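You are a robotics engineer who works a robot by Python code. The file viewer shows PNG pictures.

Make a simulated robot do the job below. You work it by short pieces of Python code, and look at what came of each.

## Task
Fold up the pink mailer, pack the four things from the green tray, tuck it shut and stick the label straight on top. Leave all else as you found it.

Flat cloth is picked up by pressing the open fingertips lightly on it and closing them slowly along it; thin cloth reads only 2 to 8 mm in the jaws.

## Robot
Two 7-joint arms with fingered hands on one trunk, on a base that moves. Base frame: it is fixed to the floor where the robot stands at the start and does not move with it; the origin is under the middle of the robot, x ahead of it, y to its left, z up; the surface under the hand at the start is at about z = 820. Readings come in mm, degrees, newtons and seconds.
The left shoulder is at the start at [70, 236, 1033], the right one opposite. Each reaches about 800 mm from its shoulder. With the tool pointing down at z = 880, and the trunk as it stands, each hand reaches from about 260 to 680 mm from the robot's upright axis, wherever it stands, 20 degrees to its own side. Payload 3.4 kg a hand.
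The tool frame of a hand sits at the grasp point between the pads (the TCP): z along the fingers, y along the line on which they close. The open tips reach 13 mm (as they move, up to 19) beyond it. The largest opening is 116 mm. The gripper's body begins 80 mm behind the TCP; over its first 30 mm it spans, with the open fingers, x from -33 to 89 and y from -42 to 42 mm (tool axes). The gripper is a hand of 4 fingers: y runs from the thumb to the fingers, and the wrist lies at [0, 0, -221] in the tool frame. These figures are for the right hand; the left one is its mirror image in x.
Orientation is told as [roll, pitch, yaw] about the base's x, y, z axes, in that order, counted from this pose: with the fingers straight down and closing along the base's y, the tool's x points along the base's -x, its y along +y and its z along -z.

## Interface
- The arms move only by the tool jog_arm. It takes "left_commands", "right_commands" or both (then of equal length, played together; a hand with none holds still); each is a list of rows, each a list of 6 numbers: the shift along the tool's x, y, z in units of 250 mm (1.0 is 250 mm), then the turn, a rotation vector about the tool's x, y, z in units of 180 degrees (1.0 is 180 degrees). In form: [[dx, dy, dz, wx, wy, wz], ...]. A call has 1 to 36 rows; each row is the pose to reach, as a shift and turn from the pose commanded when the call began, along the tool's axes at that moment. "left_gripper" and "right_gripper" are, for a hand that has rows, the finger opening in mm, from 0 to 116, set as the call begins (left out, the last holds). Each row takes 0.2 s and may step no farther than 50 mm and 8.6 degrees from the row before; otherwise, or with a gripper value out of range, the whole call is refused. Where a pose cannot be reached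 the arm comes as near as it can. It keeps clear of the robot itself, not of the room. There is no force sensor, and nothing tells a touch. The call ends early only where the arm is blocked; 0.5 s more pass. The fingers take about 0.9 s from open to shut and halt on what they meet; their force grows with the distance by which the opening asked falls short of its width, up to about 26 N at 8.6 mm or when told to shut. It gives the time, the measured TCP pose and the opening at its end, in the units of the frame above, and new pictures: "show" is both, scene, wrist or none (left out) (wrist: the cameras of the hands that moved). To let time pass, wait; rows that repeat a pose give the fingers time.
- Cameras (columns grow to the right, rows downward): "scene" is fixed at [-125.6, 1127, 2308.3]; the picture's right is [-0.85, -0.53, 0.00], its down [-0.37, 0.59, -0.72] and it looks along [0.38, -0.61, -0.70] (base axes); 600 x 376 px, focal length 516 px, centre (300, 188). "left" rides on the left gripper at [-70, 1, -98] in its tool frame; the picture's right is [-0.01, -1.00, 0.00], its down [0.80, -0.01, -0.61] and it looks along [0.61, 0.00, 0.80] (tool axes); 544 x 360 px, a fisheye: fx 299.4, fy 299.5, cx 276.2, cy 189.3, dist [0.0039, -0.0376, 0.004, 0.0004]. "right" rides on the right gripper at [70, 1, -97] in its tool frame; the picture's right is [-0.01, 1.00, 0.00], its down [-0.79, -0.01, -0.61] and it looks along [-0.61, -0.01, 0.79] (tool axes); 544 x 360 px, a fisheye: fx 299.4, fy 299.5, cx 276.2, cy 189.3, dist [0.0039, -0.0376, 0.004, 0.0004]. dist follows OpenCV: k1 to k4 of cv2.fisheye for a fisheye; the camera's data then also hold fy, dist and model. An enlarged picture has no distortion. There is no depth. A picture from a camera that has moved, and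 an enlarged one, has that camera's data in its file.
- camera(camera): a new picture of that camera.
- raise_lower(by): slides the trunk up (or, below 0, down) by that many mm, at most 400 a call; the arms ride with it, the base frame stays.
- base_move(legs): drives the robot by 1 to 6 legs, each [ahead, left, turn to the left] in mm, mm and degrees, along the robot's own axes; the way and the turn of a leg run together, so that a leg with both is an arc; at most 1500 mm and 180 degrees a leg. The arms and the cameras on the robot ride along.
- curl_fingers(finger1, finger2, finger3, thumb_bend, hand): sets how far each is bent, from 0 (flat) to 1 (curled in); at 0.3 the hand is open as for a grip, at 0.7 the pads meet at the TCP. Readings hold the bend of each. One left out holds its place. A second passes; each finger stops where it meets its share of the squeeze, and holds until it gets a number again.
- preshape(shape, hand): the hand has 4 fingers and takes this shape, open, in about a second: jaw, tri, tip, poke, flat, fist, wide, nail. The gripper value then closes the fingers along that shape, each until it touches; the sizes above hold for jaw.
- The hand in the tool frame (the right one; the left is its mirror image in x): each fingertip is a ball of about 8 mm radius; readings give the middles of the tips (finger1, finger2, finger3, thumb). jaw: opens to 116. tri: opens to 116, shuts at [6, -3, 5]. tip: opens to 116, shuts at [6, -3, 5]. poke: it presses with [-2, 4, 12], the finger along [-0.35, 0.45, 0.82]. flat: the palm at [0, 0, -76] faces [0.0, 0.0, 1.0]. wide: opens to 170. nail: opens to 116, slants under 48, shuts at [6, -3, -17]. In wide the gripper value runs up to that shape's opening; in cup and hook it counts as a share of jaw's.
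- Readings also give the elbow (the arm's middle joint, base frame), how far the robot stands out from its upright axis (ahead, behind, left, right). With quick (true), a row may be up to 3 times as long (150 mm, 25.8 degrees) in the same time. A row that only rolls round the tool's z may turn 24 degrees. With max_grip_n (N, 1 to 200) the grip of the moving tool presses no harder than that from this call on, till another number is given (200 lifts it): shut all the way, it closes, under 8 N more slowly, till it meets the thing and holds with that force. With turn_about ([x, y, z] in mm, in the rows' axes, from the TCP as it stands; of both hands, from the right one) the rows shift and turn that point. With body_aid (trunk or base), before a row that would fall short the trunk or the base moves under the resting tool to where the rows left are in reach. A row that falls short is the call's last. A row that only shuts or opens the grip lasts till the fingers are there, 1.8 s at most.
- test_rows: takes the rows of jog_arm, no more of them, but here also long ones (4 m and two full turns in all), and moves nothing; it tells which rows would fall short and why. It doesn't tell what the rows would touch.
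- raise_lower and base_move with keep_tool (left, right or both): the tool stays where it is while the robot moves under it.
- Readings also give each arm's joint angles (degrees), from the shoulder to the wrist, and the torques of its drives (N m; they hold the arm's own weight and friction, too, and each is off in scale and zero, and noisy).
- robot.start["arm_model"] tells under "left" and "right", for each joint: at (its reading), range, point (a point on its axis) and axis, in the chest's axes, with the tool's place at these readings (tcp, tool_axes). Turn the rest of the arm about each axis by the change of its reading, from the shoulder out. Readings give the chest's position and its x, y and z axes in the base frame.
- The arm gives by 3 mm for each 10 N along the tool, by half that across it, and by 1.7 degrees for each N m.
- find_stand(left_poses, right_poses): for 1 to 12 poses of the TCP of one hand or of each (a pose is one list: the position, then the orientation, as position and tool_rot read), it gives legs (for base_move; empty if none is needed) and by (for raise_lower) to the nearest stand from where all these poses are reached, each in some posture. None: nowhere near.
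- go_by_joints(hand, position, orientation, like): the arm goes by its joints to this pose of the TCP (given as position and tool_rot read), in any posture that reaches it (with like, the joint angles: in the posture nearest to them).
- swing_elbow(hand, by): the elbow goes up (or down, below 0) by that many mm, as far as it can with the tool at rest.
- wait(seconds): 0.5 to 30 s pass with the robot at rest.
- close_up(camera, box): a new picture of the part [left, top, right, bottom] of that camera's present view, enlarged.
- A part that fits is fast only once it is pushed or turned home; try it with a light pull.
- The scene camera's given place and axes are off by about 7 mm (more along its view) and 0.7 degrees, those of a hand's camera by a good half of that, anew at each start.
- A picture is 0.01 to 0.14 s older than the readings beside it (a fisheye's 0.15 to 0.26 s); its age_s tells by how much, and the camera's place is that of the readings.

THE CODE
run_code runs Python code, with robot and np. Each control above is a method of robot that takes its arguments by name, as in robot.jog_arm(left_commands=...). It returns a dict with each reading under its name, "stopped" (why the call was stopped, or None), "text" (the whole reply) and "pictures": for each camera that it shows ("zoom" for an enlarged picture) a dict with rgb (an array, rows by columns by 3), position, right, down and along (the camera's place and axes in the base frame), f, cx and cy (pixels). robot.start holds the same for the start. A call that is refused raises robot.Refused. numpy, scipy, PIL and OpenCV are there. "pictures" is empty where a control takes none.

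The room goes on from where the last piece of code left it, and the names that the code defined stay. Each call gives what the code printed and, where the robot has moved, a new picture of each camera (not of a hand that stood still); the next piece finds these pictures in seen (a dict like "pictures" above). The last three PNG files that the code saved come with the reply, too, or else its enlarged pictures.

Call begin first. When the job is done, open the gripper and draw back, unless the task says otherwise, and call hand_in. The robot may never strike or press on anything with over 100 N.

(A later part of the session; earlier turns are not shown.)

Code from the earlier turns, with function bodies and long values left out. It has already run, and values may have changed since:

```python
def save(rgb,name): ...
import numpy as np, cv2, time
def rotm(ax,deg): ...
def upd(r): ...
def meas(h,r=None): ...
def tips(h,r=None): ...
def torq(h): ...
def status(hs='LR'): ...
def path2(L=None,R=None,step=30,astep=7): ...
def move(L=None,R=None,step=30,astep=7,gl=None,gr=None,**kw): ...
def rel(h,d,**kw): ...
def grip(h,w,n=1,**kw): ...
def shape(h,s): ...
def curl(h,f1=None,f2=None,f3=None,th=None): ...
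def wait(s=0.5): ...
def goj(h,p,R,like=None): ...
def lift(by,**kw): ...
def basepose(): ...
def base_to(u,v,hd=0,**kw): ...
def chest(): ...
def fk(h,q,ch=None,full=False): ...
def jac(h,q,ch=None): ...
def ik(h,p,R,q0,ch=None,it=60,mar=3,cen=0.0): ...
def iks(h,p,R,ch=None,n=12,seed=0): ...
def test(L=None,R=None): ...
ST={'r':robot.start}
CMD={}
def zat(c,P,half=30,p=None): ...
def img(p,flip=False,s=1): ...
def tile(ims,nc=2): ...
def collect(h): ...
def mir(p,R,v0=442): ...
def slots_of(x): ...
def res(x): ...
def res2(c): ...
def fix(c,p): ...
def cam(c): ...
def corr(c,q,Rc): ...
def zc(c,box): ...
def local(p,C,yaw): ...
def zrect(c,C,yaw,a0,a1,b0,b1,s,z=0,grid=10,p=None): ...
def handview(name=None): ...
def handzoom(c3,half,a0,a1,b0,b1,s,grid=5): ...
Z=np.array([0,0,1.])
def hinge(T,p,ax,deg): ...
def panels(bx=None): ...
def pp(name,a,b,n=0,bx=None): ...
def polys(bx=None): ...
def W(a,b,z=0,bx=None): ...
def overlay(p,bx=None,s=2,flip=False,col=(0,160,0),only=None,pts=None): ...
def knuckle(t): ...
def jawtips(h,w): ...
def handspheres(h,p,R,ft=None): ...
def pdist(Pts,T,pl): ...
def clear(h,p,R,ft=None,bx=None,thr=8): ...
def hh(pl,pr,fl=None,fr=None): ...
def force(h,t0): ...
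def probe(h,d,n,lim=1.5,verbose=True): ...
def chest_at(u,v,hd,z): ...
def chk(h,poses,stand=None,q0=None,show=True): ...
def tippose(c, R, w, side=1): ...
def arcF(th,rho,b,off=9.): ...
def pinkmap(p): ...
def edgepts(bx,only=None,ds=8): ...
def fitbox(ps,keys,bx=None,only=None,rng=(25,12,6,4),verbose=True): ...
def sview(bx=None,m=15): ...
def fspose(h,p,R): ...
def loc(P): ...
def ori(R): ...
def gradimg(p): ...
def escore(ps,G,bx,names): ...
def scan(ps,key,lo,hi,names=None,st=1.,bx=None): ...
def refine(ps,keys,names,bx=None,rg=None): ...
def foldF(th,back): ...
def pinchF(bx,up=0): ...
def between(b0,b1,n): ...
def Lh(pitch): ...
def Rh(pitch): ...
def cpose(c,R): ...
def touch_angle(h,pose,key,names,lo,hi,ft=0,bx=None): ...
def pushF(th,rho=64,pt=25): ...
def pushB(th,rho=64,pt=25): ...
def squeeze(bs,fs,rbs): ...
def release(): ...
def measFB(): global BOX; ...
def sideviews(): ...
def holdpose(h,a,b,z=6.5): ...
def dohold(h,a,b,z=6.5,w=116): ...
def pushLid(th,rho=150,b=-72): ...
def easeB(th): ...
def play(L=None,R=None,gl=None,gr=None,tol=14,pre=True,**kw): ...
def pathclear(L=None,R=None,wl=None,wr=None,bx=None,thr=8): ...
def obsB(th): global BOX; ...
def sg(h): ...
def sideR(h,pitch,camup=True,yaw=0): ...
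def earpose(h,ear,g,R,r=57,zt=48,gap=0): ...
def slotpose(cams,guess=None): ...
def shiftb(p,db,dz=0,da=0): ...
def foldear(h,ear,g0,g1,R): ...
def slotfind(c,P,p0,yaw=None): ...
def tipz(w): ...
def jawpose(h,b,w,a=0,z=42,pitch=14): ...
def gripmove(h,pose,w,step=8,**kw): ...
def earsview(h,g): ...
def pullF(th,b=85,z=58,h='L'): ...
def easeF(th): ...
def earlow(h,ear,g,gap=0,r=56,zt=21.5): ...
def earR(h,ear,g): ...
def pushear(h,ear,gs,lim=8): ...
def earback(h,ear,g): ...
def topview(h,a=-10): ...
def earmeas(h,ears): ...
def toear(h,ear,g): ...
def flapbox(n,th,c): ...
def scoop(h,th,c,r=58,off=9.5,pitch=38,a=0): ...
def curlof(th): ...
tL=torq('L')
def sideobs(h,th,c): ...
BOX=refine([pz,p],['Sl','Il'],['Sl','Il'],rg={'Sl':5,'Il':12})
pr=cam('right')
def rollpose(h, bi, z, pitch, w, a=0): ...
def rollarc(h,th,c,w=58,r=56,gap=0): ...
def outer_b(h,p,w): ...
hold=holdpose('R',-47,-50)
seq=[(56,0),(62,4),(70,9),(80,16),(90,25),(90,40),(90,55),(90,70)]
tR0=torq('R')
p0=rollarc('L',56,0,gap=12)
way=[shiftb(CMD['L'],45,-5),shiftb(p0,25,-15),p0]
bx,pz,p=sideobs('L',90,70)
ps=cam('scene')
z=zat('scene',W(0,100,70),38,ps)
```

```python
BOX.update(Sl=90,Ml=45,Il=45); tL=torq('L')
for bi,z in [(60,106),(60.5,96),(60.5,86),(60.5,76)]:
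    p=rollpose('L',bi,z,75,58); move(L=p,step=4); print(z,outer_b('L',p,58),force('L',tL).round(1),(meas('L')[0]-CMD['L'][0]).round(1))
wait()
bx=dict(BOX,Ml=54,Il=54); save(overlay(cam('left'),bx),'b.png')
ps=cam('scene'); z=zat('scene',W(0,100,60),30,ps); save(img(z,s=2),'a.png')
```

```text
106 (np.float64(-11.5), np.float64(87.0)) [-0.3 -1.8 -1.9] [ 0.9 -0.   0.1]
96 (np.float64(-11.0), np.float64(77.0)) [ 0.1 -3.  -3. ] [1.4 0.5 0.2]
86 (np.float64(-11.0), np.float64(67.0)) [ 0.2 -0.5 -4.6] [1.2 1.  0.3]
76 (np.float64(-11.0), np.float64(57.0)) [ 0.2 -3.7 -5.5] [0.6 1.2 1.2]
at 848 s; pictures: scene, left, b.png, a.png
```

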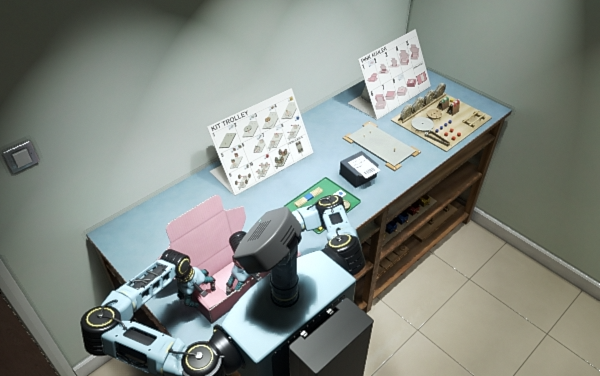

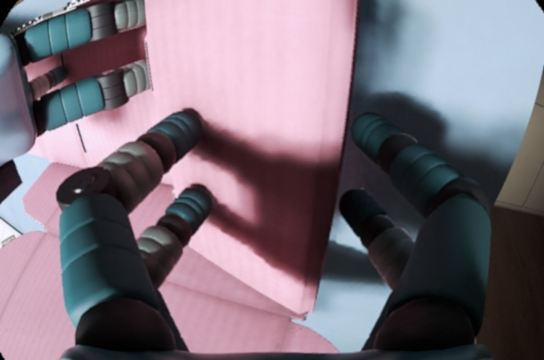

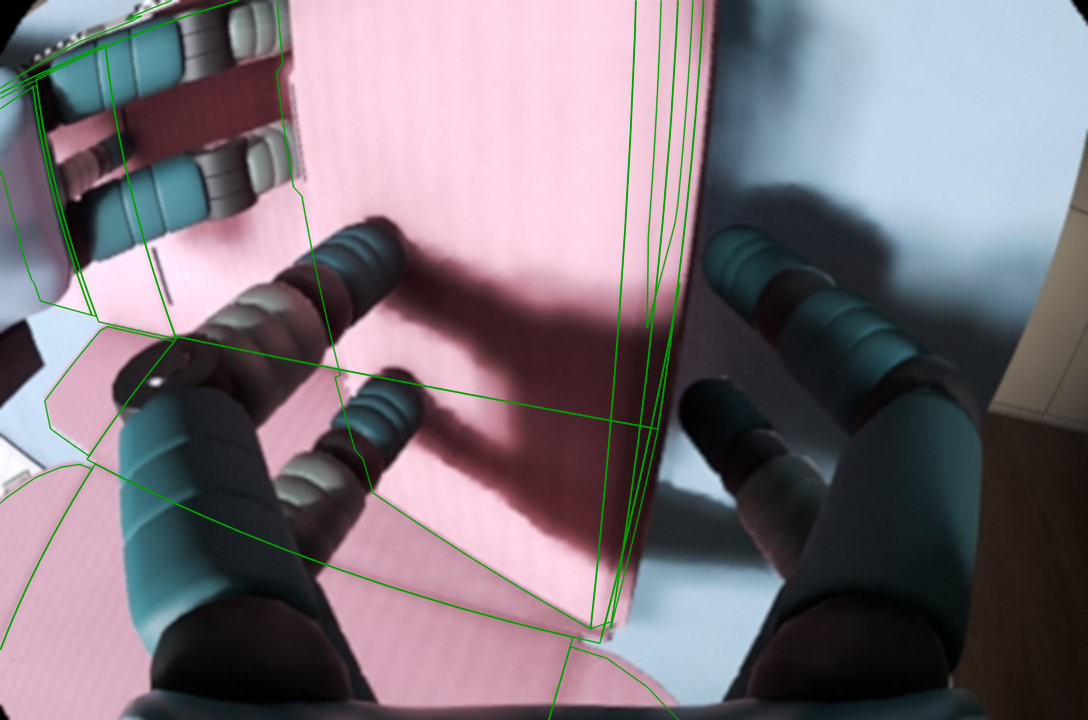

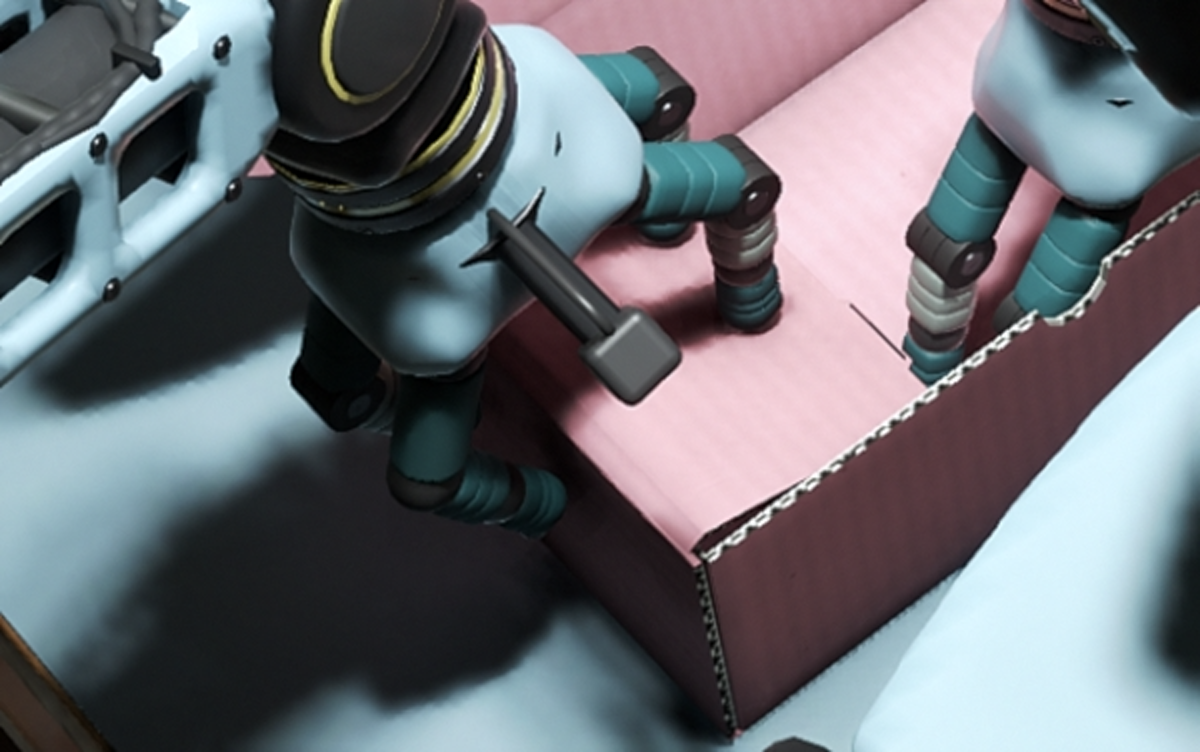

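```python
def clamp(h,w,z,bo=-10.5):
    return rollpose(h,bo+w+16,z,90,w)
move(L=[rollpose('L',62,64,82,58),clamp('L',58,53)],step=4); wait(); print(force('L',tL).round(1),(meas('L')[0]-CMD['L'][0]).round(1))
ims=[img(cam('left'),s=1.4)]
for w,z in [(50,48),(42,43),(34,38)]:
    move(L=clamp('L',w,z),gl=w,step=3,max_grip_n=14); wait(); print(w,ST['r']['left_gripper_width'],loc(tips('L')).round().tolist(),force('L',tL).round(1)); ims.append(img(cam('left'),s=1.4))
save(tile(ims),'b.png')
ps=cam('scene'); z=zat('scene',W(0,100,60),30,ps); save(img(z,s=2),'a.png')
```

```text
[-0.3  0.2 -1.2] [1.4 1.5 0.9]
50 50.5 [[-20.0, 65.0, 49.0], [18.0, 66.0, 50.0], [19.0, 132.0, 49.0], [-20.0, 131.0, 48.0]] [ 0.3  0.2 -2.9]
42 43.5 [[-18.0, 74.0, 45.0], [20.0, 73.0, 45.0], [20.0, 132.0, 44.0], [-16.0, 133.0, 45.0]] [-0.   2.2 -4.1]
34 42.0 [[-17.0, 76.0, 40.0], [21.0, 76.0, 40.0], [20.0, 130.0, 40.0], [-17.0, 131.0, 40.0]] [ 2.3  6.  -9.3]
at 855 s; pictures: scene, left, b.png, a.png
```

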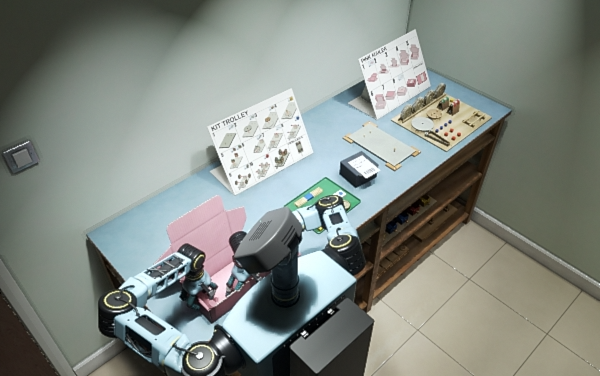

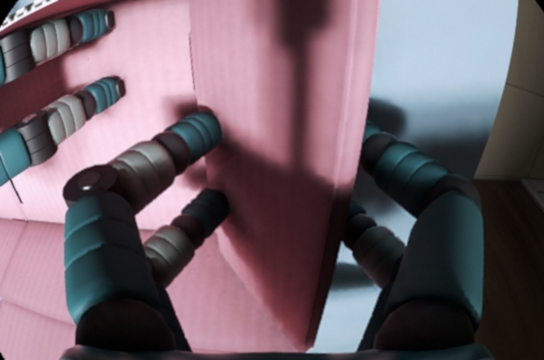

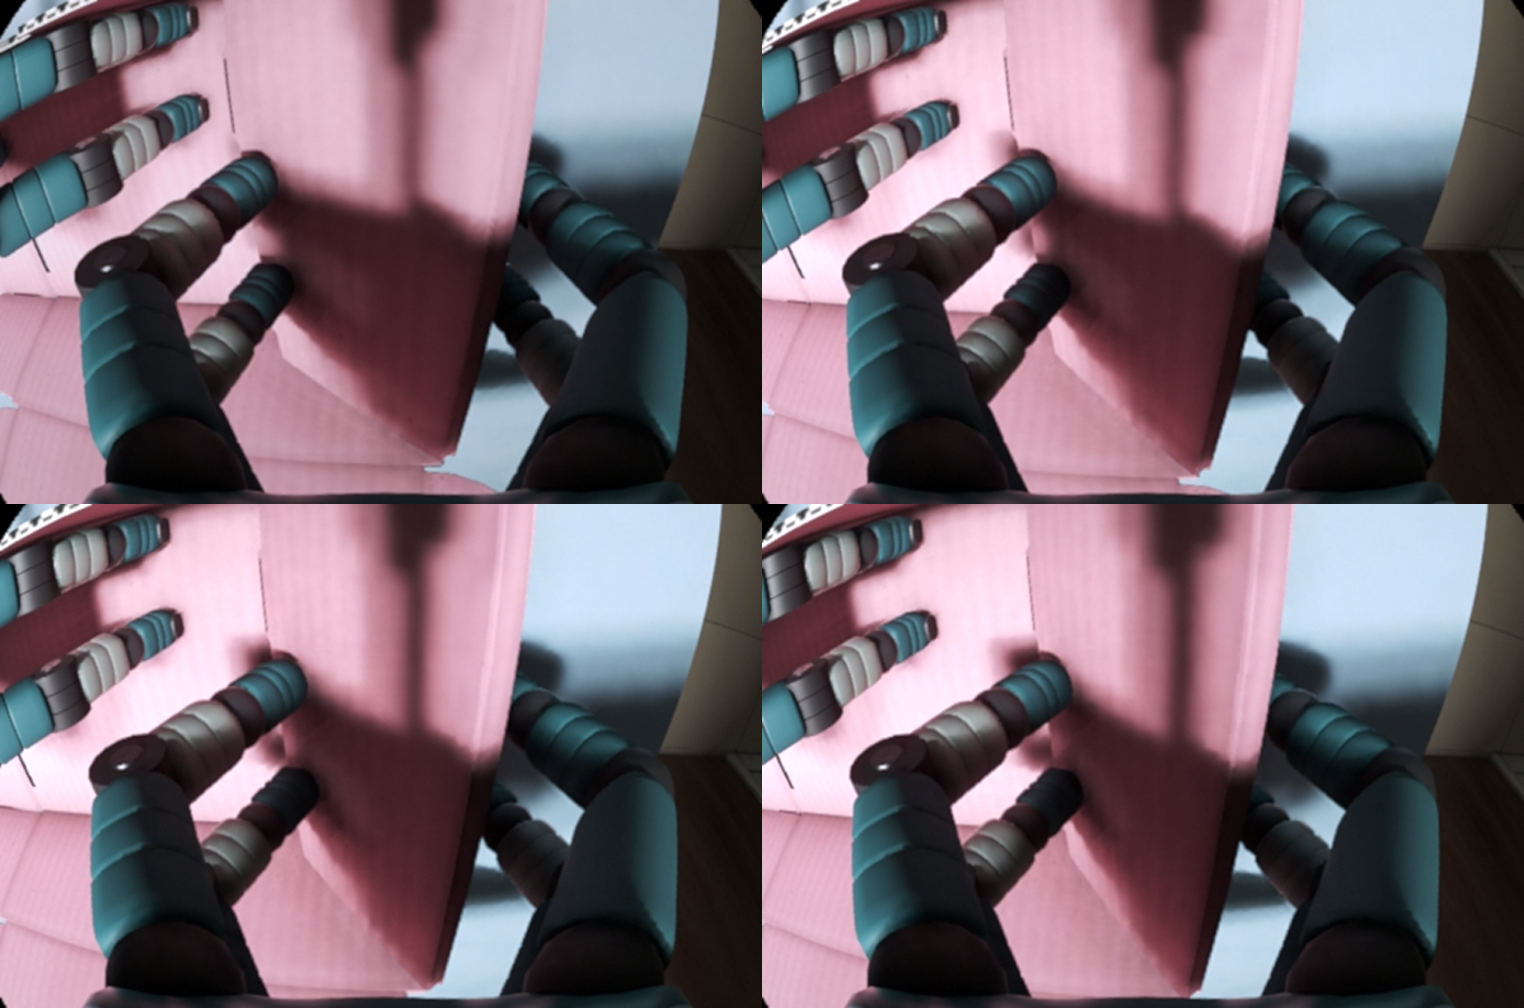

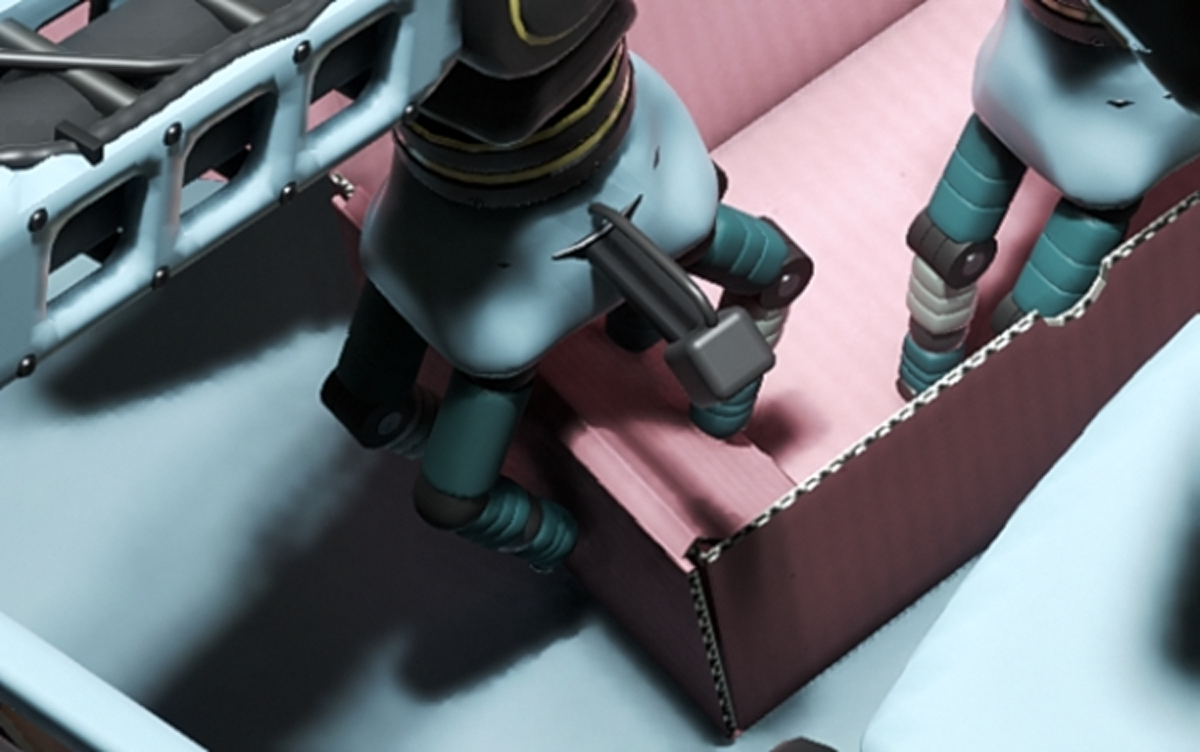

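```python
import inspect
status()
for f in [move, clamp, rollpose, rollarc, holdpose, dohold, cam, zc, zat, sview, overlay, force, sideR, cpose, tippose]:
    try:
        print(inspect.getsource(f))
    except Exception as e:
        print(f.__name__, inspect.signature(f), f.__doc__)
print(BOX)
ps={c:cam(c) for c in ['scene','left','right']}
```

```text
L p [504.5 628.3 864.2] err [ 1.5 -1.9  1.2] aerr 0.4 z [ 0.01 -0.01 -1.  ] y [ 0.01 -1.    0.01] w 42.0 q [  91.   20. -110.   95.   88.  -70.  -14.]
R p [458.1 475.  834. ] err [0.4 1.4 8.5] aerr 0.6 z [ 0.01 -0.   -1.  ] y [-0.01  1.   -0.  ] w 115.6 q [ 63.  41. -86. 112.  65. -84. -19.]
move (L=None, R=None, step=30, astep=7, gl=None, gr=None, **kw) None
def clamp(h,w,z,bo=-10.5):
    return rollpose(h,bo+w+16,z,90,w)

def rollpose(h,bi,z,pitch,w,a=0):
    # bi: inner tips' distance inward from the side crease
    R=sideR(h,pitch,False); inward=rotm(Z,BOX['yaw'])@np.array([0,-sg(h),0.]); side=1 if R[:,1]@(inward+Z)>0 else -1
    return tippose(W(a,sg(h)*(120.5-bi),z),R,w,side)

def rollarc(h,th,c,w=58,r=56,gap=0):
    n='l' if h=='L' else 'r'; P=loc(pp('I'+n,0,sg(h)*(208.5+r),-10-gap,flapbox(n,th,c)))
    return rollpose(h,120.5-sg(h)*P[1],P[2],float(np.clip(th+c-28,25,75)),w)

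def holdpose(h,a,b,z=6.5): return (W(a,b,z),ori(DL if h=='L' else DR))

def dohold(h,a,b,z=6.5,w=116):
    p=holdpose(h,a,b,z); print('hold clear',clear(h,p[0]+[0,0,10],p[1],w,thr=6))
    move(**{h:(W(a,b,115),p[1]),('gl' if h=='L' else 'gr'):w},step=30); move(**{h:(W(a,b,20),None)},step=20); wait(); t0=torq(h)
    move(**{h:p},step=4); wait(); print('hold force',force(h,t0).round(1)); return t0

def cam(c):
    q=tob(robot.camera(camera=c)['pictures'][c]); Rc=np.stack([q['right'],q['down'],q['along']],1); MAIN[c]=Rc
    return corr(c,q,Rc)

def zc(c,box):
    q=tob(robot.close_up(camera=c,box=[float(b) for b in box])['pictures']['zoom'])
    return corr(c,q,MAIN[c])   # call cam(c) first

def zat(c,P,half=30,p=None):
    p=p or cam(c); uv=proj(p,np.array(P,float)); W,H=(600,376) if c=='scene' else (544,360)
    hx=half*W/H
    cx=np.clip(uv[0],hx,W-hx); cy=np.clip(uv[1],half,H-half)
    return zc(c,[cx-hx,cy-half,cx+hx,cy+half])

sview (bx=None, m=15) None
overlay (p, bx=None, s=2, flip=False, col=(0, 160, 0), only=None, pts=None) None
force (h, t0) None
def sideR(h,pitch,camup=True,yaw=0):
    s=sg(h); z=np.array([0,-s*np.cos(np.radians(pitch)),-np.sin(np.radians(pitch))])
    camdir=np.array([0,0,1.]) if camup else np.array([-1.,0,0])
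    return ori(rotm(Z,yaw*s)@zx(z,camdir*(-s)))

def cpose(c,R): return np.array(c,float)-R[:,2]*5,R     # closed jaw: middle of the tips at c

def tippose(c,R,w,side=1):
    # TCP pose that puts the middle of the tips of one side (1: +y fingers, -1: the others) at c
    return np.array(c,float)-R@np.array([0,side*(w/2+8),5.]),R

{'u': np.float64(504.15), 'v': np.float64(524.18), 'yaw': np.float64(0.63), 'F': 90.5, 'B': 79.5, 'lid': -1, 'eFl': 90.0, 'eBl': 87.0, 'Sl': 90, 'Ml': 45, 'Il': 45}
at 855 s; pictures: none, as the robot has not moved
```

```python
import PIL.Image as I
ps={c:cam(c) for c in ['scene','left','right']}
s=zat('scene',W(0,60,50),half=40)
def up(a,k): return np.array(I.fromarray(a).resize((int(a.shape[1]*k),int(a.shape[0]*k)),I.LANCZOS))
I.fromarray(up(ps['left']['rgb'],2)).save('a.png'); I.fromarray(up(ps['right']['rgb'],2)).save('b.png'); I.fromarray(up(s['rgb'],1.5)).save('c.png')
```

```text
at 855 s; pictures: a.png, b.png, c.png
```

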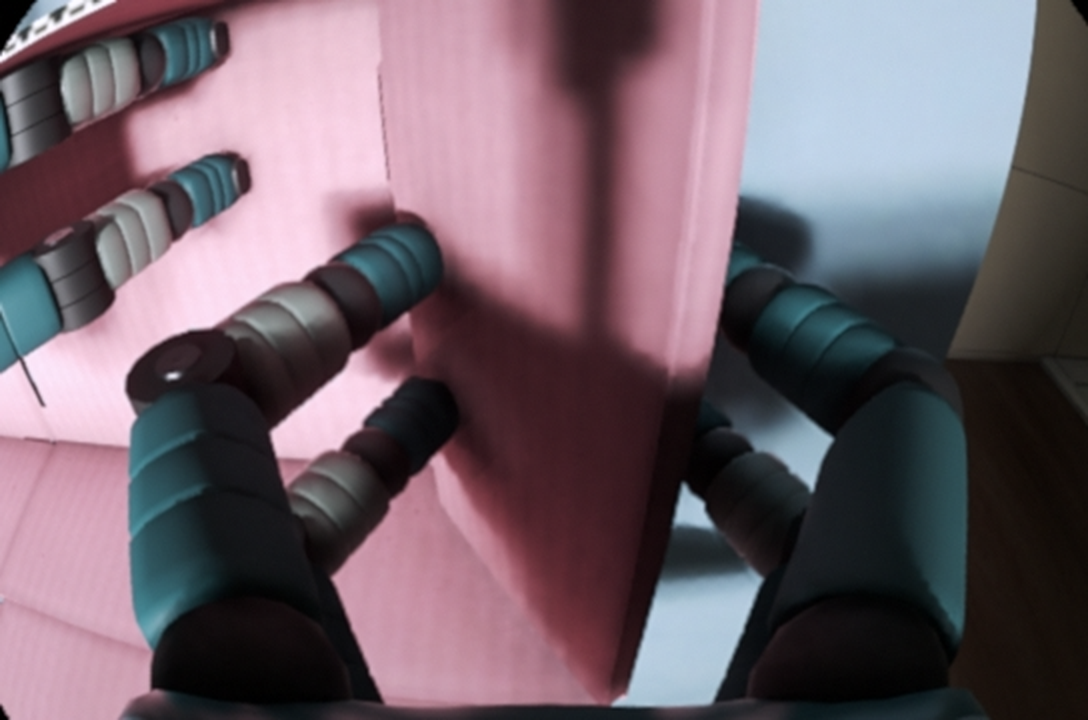

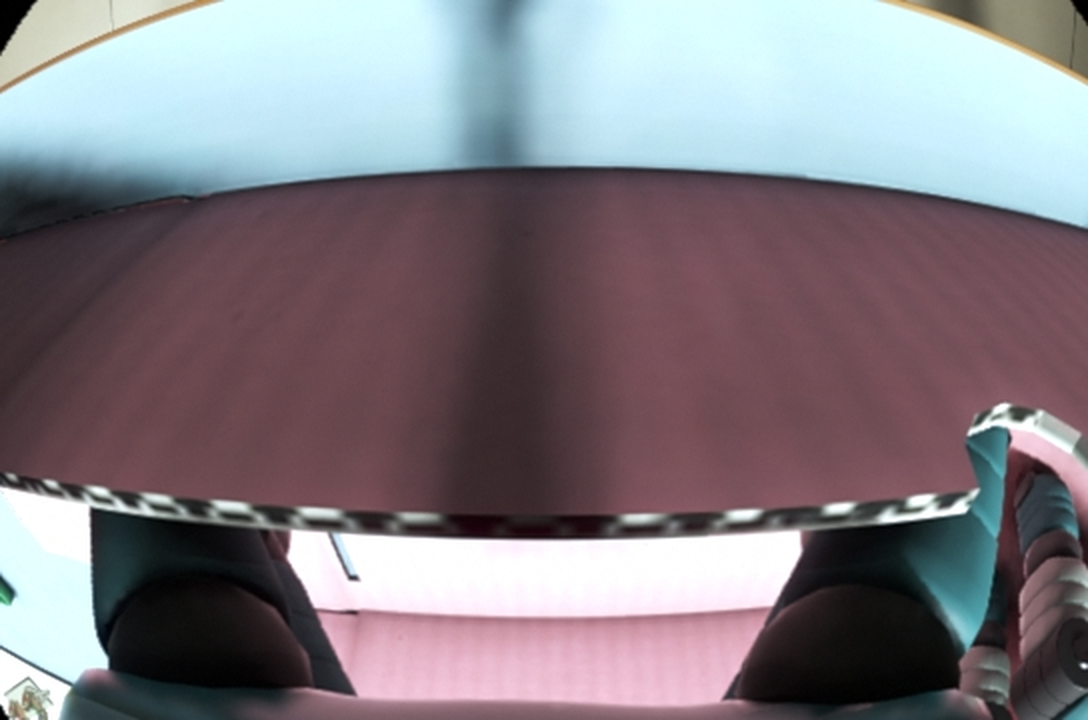

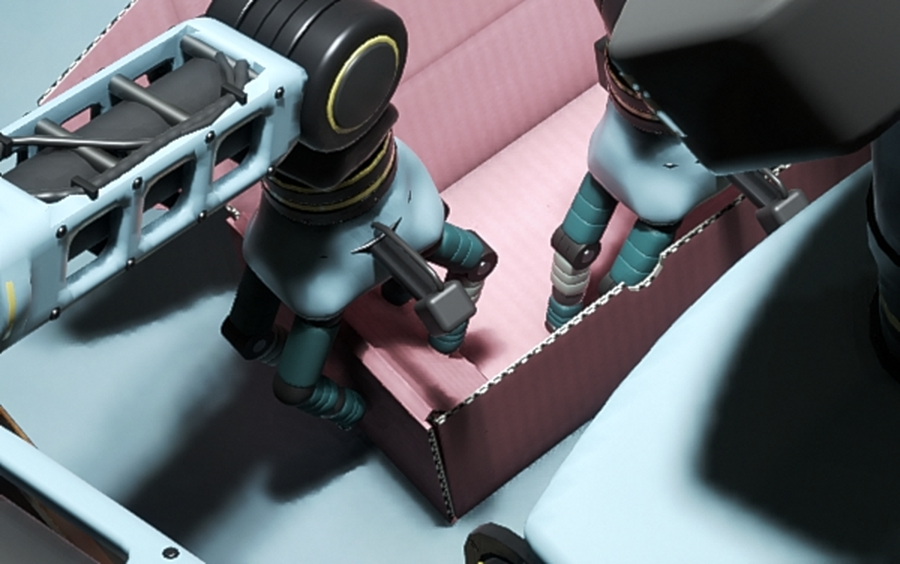

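```python
p=cam('left')
z1=zc('left',[170,200,410,360]); z2=zc('left',[150,0,420,180])
save(z1['rgb'],'a.png'); save(z2['rgb'],'b.png')
print(tips('L')); print(z1['rgb'].shape)
```

```text
[[486.03881879 600.24563048 860.44722586]
 [524.33516304 600.8456445  860.44672158]
 [522.57959875 653.93049059 860.36240707]
 [486.16593913 655.3466096  859.66240709]]
(544, 544, 3)
at 855 s; pictures: a.png, b.png
```

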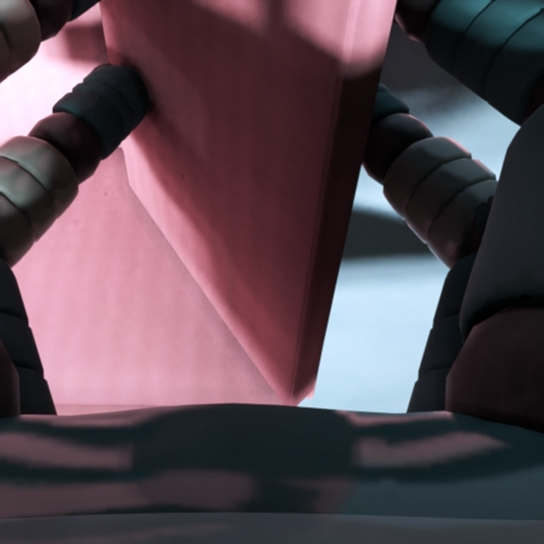

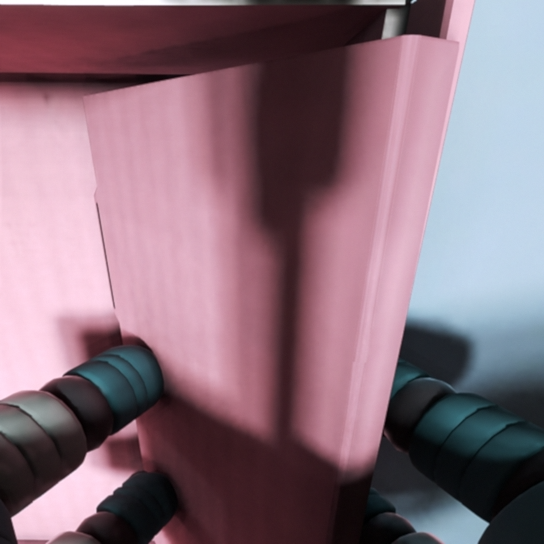

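```python
t0=torq('L')
r=move(L=clamp('L',30,38),gl=30,max_grip_n=26); wait(); status(); print(force('L',t0).round(1)); print(loc(tips('L')[0]),loc(tips('L')[2]))
p=cam('left'); s=zat('scene',W(0,90,50),half=25)
save(img(p,s=2),'a.png'); save(s['rgb'],'b.png')
```

```text
L p [502.7 630.5 864.8] err [-0.3 -1.7  1.8] aerr 0.4 z [ 0.01 -0.01 -1.  ] y [ 0.01 -1.    0.01] w 41.8 q [  91.   21. -110.   96.   88.  -70.  -14.]
R p [458.  474.8 834. ] err [0.3 1.1 8.5] aerr 0.4 z [ 0.01  0.   -1.  ] y [-0.02  1.    0.  ] w 115.6 q [ 63.  41. -86. 112.  66. -84. -20.]
[-1.6  2.9  2.6]
[-18.787349    77.07192556  40.5561406 ] [ 18.23856051 131.65546305  41.16397237]
at 857 s; pictures: scene, a.png, b.png
```

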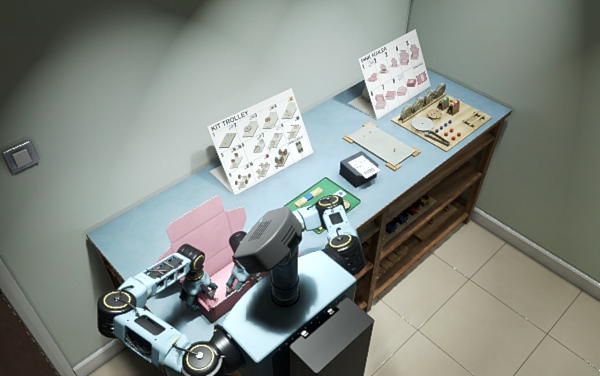

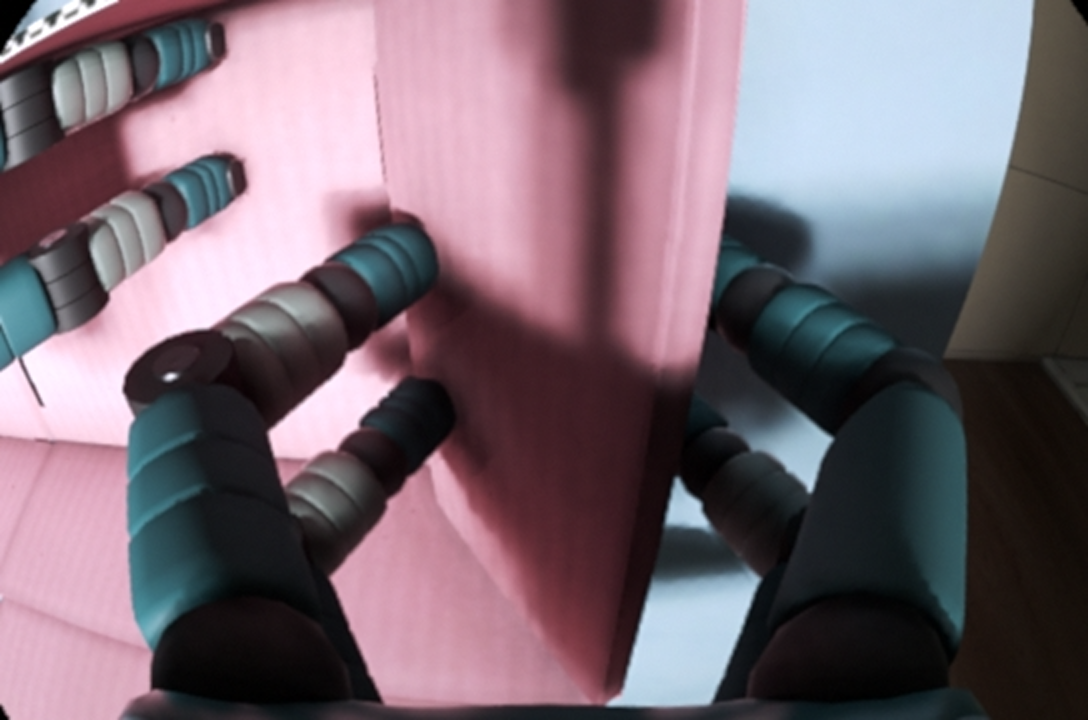

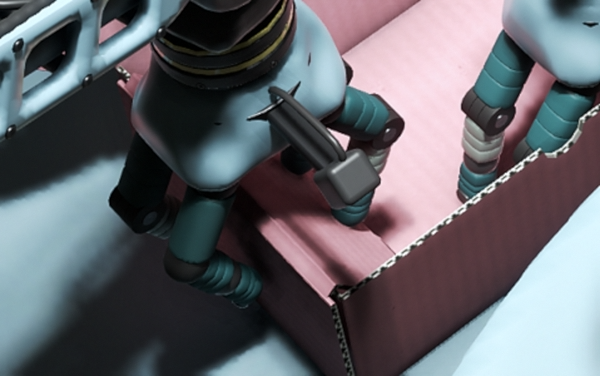

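```python
r=robot.wait(seconds=0.5); print(r['text'][:1800])
```

```text
time: 859.3
left_position: [650.4, 476.8, 864.7]
left_tool_rot: [0.3, 0.3, 165.4]
left_gripper_width: 41.7
left_shape: jaw
left_bend: [0.56, 0.56, 0.58, 0.55]
left_fingertips: [[-18.5, 29.2, 4.3], [19.2, 28.7, 3.7], [18.5, -25.4, 3.6], [-18.1, -27.3, 4.3]]
left_joint angles: [90.7, 20.6, -110.1, 95.7, 88.4, -69.7, -14.1]
left_joint torques: [12.15, 3.87, 2.92, -1.23, -0.61, -1.27, -0.06]
left_elbow: [622.6, 767.7, 1189.1]
right_position: [566.5, 338.3, 833.8]
right_tool_rot: [0.0, -0.4, -14.3]
right_gripper_width: 114.8
right_shape: jaw
right_bend: [0.3, 0.3, 0.3, 0.31]
right_fingertips: [[18.4, 65.8, 4.7], [-18.4, 66.9, 5.3], [-19.9, -65.8, 4.0], [19.1, -66.0, 4.2]]
right_joint angles: [62.9, 41.3, -86.5, 112.2, 65.4, -84.1, -19.4]
right_joint torques: [1.43, 2.27, -0.73, 0.87, 0.01, -0.15, 0.15]
right_elbow: [375.4, 101.9, 1097.9]
trunk travel left (down, up): [-705.0, 235.0]
robot x, y, heading: [221.5, 560.0, -15.3]
stands out: [479.0, 263.0, 374.0, 457.0]
chest position: [218.8, 555.9, 1196.8]
chest axes: [[0.9646, -0.2637, 0.0002], [0.2637, 0.9646, 0.0006], [-0.0003, -0.0005, 1.0]]
at 859 s; pictures: scene
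```

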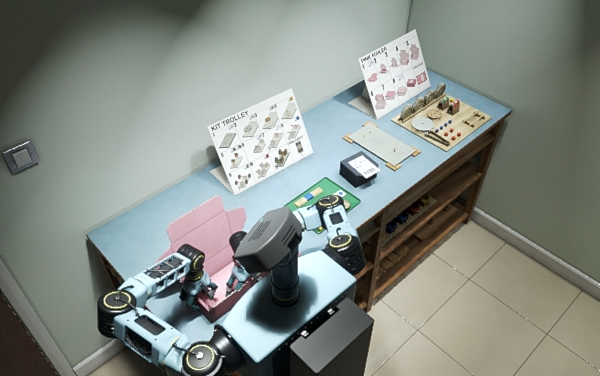

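```python
bx=dict(BOX); bx.update(Sl=89,Ml=72,Il=73)
pz=sview(bx); p=cam('left')
save(overlay(pz,bx,s=2),'a.png'); save(overlay(p,bx,s=2),'b.png')
```

```text
at 862 s; pictures: a.png, b.png
```

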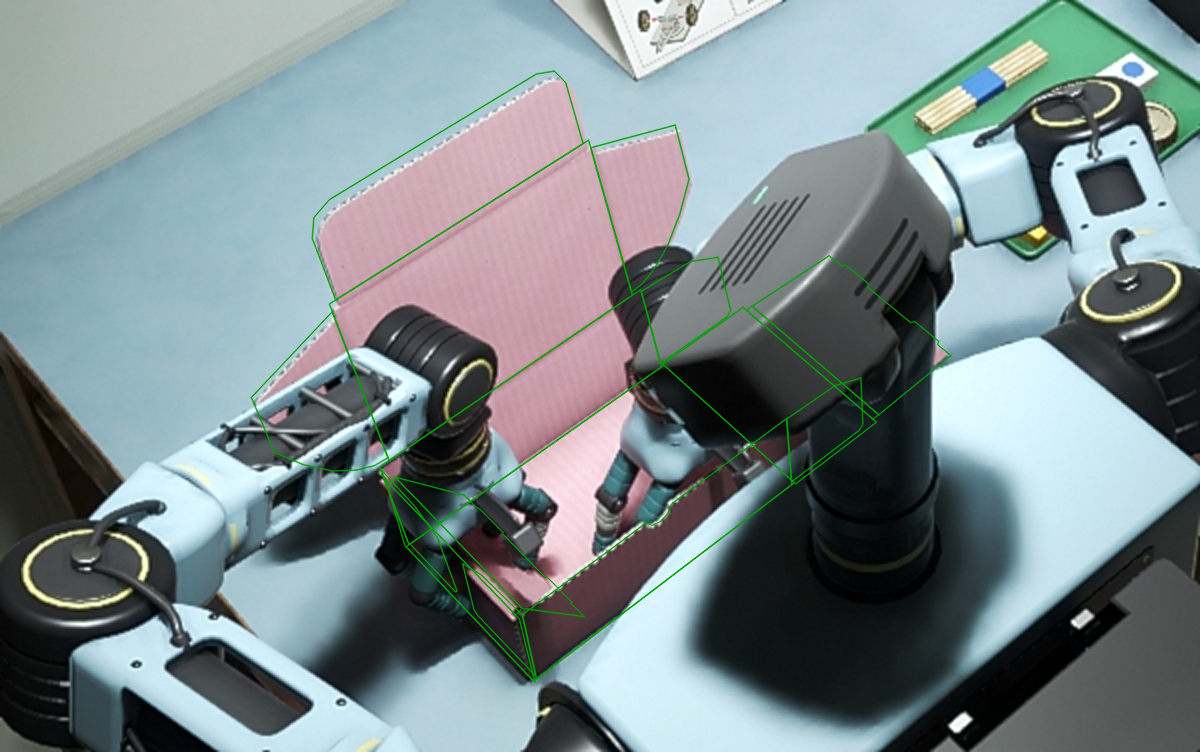

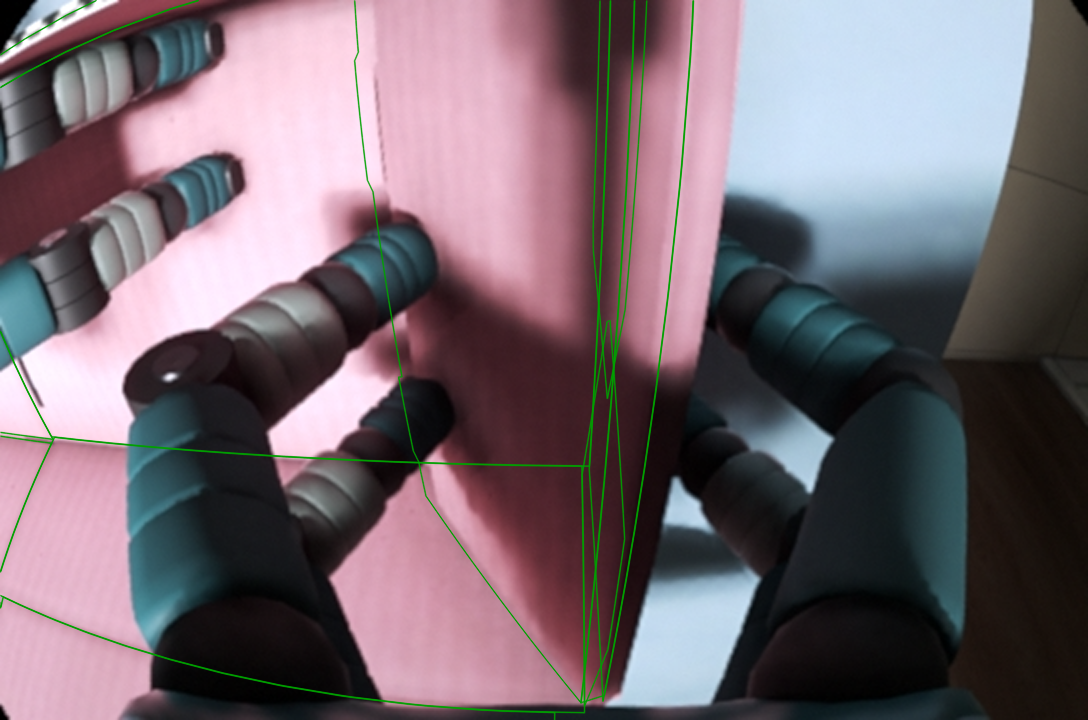

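```python
print(type(panels),type(polys))
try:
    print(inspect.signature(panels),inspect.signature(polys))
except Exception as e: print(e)
bx=dict(BOX); bx.update(Sl=86,Ml=75,Il=77)
P=polys(bx) if callable(polys) else None
for k in ['eBl','eFl','Sl','Ml','Il','B']:
    print(k); print(np.array([loc(q) for q in P[k]]).round(1).tolist())
```

```text
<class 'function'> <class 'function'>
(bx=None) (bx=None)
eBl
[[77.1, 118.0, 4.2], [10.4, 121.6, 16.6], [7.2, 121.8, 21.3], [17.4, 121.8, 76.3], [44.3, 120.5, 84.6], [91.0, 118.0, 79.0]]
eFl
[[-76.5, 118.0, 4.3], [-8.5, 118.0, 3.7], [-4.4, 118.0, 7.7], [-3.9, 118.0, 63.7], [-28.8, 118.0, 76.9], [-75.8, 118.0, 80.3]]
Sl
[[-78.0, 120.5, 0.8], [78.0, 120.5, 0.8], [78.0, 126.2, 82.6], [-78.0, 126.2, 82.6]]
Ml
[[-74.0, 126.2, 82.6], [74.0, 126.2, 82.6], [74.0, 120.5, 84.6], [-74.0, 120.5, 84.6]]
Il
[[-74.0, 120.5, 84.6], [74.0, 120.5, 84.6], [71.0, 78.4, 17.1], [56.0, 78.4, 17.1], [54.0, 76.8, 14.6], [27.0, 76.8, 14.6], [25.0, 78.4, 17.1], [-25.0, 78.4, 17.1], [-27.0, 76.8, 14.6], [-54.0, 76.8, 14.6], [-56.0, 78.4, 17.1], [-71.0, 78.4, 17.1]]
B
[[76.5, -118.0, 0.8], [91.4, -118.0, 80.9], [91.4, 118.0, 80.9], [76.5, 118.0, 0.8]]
at 862 s; pictures: none, as the robot has not moved
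```

```python
t0=torq('L')
r=robot.curl_fingers(finger1=0.62,finger2=0.62,hand='left'); print(r['left_bend'],r['left_fingertips'],r['stopped'])
wait(); status(); print(force('L',t0).round(1))
p=cam('left'); save(overlay(p,bx,s=2),'b.png')
```

```text
[0.56, 0.56, 0.58, 0.55] [[-18.7, 28.3, 5.8], [18.3, 26.9, 5.5], [18.5, -25.4, 3.6], [-18.1, -27.3, 4.3]] None
L p [503.1 630.  866.2] err [ 0.2 -2.2  3.2] aerr 0.7 z [ 0.01 -0.01 -1.  ] y [ 0.01 -1.    0.01] w 39.9 q [  91.   21. -110.   96.   88.  -70.  -14.]
R p [457.9 475.2 833.8] err [0.2 1.5 8.3] aerr 0.4 z [ 0.01  0.   -1.  ] y [-0.01  1.    0.  ] w 115.6 q [ 63.  41. -87. 112.  65. -84. -19.]
[ 0.2 -1.  -3.7]
at 865 s; pictures: scene, b.png
```

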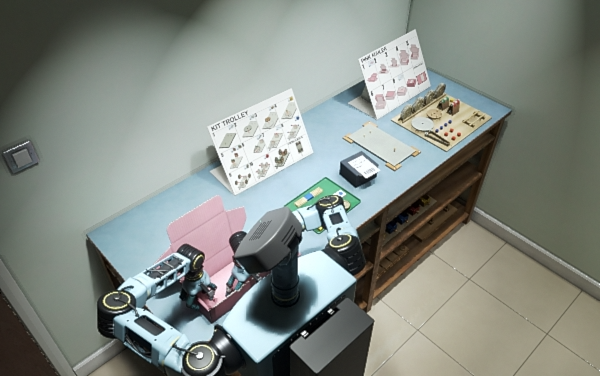

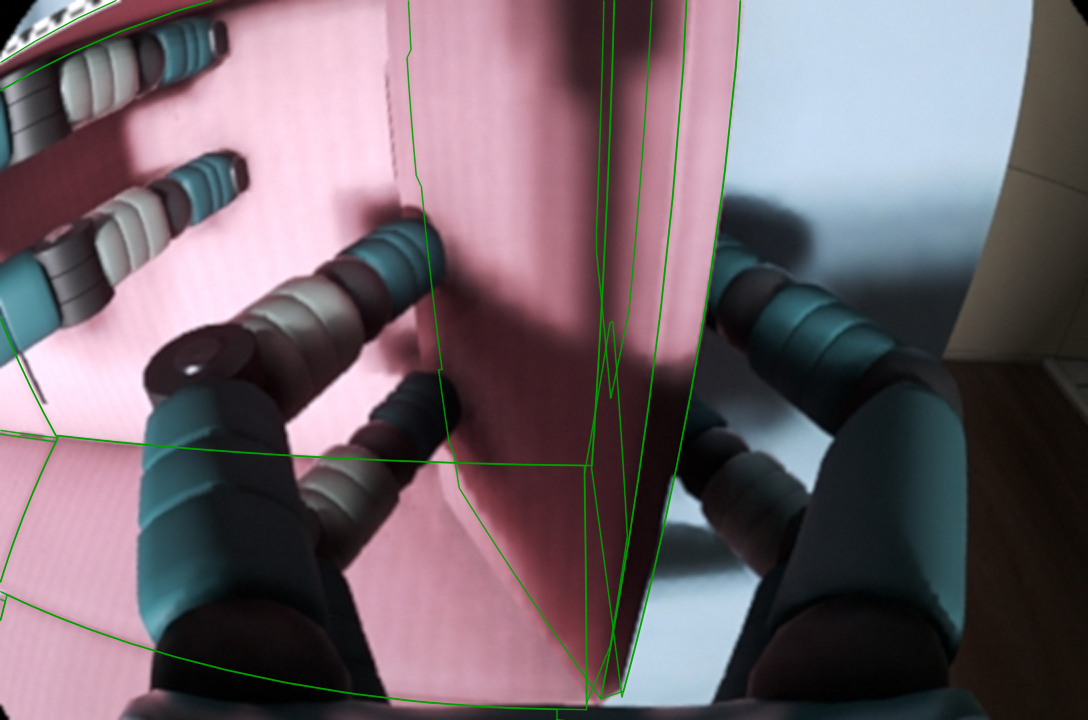

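```python
t0=torq('L')
p0=CMD['L'][0].copy() if isinstance(CMD['L'],(tuple,list)) else None
print(CMD['L'])
for dz in [4,8]:
    move(L=(p0-[0,0,dz],None),step=4); wait(); status(); print(force('L',t0).round(1),[loc(t).round(1) for t in tips('L')])
p=cam('left'); save(overlay(p,bx,s=2),'b.png')
```

```text
(array([502.96250191, 632.17347132, 863.        ]), array([[ 0.99993955,  0.01099535,  0.        ],
       [ 0.01099535, -0.99993955, -0.        ],
       [ 0.        ,  0.        , -1.        ]]))
L p [503.7 628.9 864.8] err [ 0.8 -3.3  5.8] aerr 0.8 z [ 0.01 -0.01 -1.  ] y [ 0.01 -1.    0.01] w 39.0 q [  90.   21. -110.   96.   88.  -69.  -14.]
R p [457.9 475.1 833.9] err [0.2 1.4 8.4] aerr 0.4 z [ 0.01  0.   -1.  ] y [-0.01  1.    0.  ] w 115.4 q [ 63.  41. -86. 112.  66. -84. -20.]
[-0.  -0.2 -6.3] [array([-18.2,  78.5,  38.8]), array([19. , 77.7, 39.7]), array([ 19.8, 129.9,  42.2]), array([-17.3, 132. ,  40.1])]
L p [502.8 628.9 864.4] err [-0.2 -3.2  9.4] aerr 0.9 z [ 0.01 -0.01 -1.  ] y [ 0.01 -1.    0.01] w 38.7 q [  90.   21. -110.   96.   88.  -69.  -14.]
R p [457.7 475.1 833.8] err [0.  1.5 8.3] aerr 0.5 z [ 0.01  0.   -1.  ] y [-0.01  1.    0.  ] w 115.0 q [ 63.  41. -86. 112.  65. -84. -19.]
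[ -0.5   0.3 -12.4] [array([-19. ,  78.9,  38.2]), array([19.2, 78.7, 38.3]), array([ 18.8, 130.7,  41.7]), array([-18.3, 132. ,  39.6])]
at 868 s; pictures: scene, left, b.png
```

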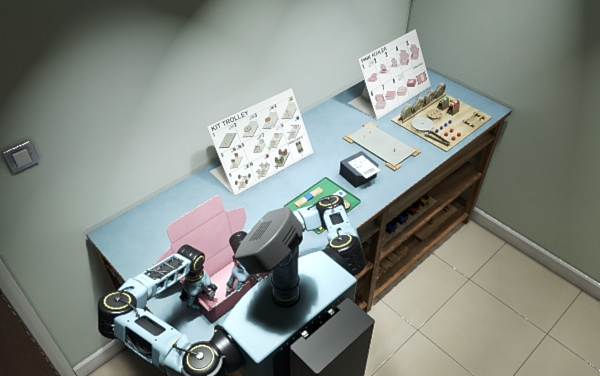

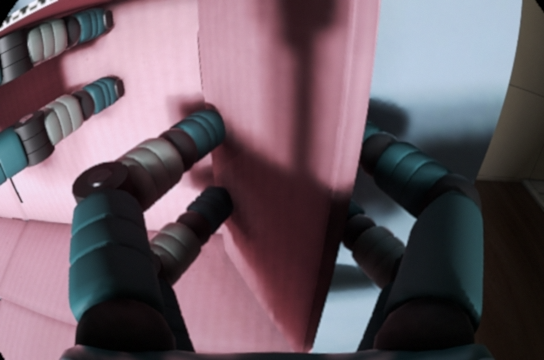

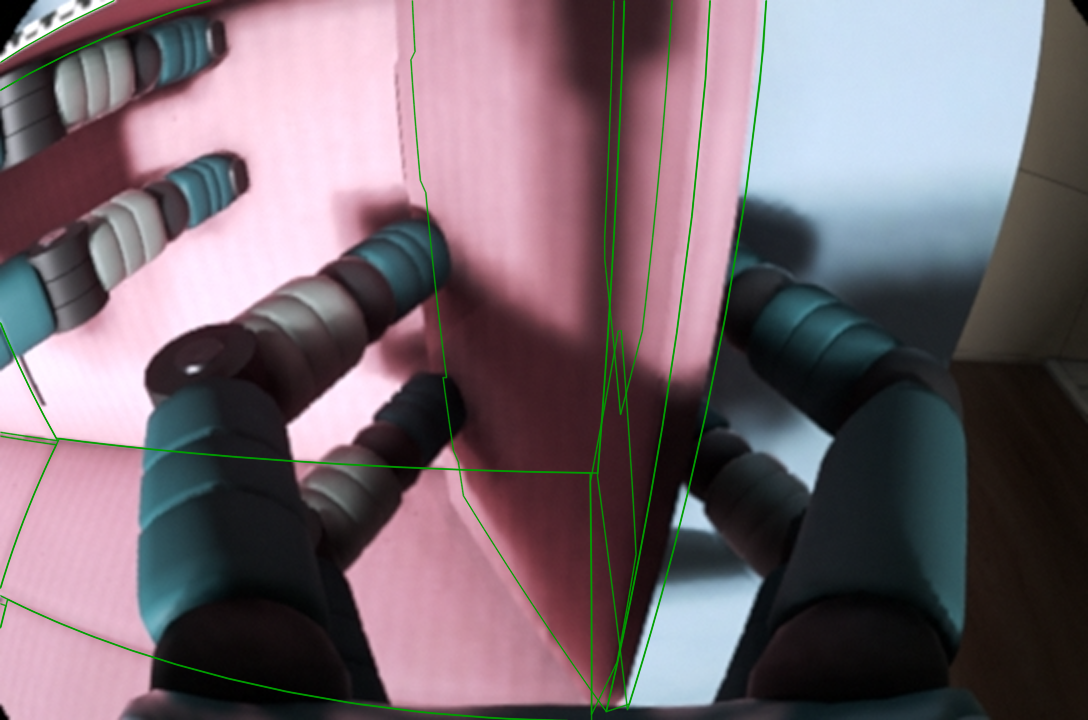

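```python
move(L=(p0+[0,-3,3],None),step=5); wait(); status(); t0=torq('L')
move(L=clamp('L',48,40,bo=-10),gl=48,max_grip_n=200); wait(1.0); status(); print(force('L',t0).round(1),[loc(t).round(1) for t in tips('L')])
p=cam('left'); save(overlay(p,bx,s=2),'a.png')
move(L=clamp('L',38,35,bo=-10),step=5); wait(); status(); print(force('L',t0).round(1),[loc(t).round(1) for t in tips('L')])
p=cam('left'); save(overlay(p,bx,s=2),'b.png')
```

```text
L p [503.2 628.  866.8] err [ 0.3 -1.2  0.8] aerr 0.4 z [ 0.   -0.01 -1.  ] y [ 0.01 -1.    0.01] w 38.2 q [  91.   20. -110.   95.   88.  -70.  -14.]
R p [457.8 475.6 834. ] err [0.1 1.9 8.5] aerr 0.3 z [ 0.  0. -1.] y [-0.01  1.    0.  ] w 116.0 q [ 63.  41. -86. 112.  66. -84. -20.]
L p [503.4 625.1 863.5] err [ 0.4  2.4 -1.5] aerr 0.2 z [ 0.  0. -1.] y [ 0.01 -1.   -0.  ] w 40.0 q [  90.   19. -110.   94.   88.  -71.  -14.]
R p [459.5 476.  832.1] err [1.8 2.4 6.6] aerr 0.5 z [ 0.01  0.   -1.  ] y [-0.01  1.    0.  ] w 115.6 q [ 63.  42. -86. 112.  66. -84. -20.]
[ -1.  -11.    7.5] [array([-18. ,  76.8,  40.9]), array([19.7, 77. , 40.2]), array([ 20.1, 129.2,  40.1]), array([-18. , 130.1,  39.5])]
L p [504.4 627.5 860.4] err [ 1.4 -0.2  0.4] aerr 0.1 z [ 0.  0. -1.] y [ 0.01 -1.   -0.  ] w 48.0 q [  90.   20. -110.   95.   88.  -70.  -14.]
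R p [458.5 475.3 832.1] err [0.8 1.7 6.6] aerr 0.2 z [ 0.  0. -1.] y [-0.01  1.    0.  ] w 115.1 q [ 63.  41. -86. 112.  66. -84. -19.]
[-0.5 -4.7  4.1] [array([-17.7,  70.1,  36. ]), array([20. , 71.1, 35.4]), array([ 21.1, 134.9,  35.2]), array([-16.1, 135.3,  35.5])]
at 874 s; pictures: scene, left, a.png, b.png
```

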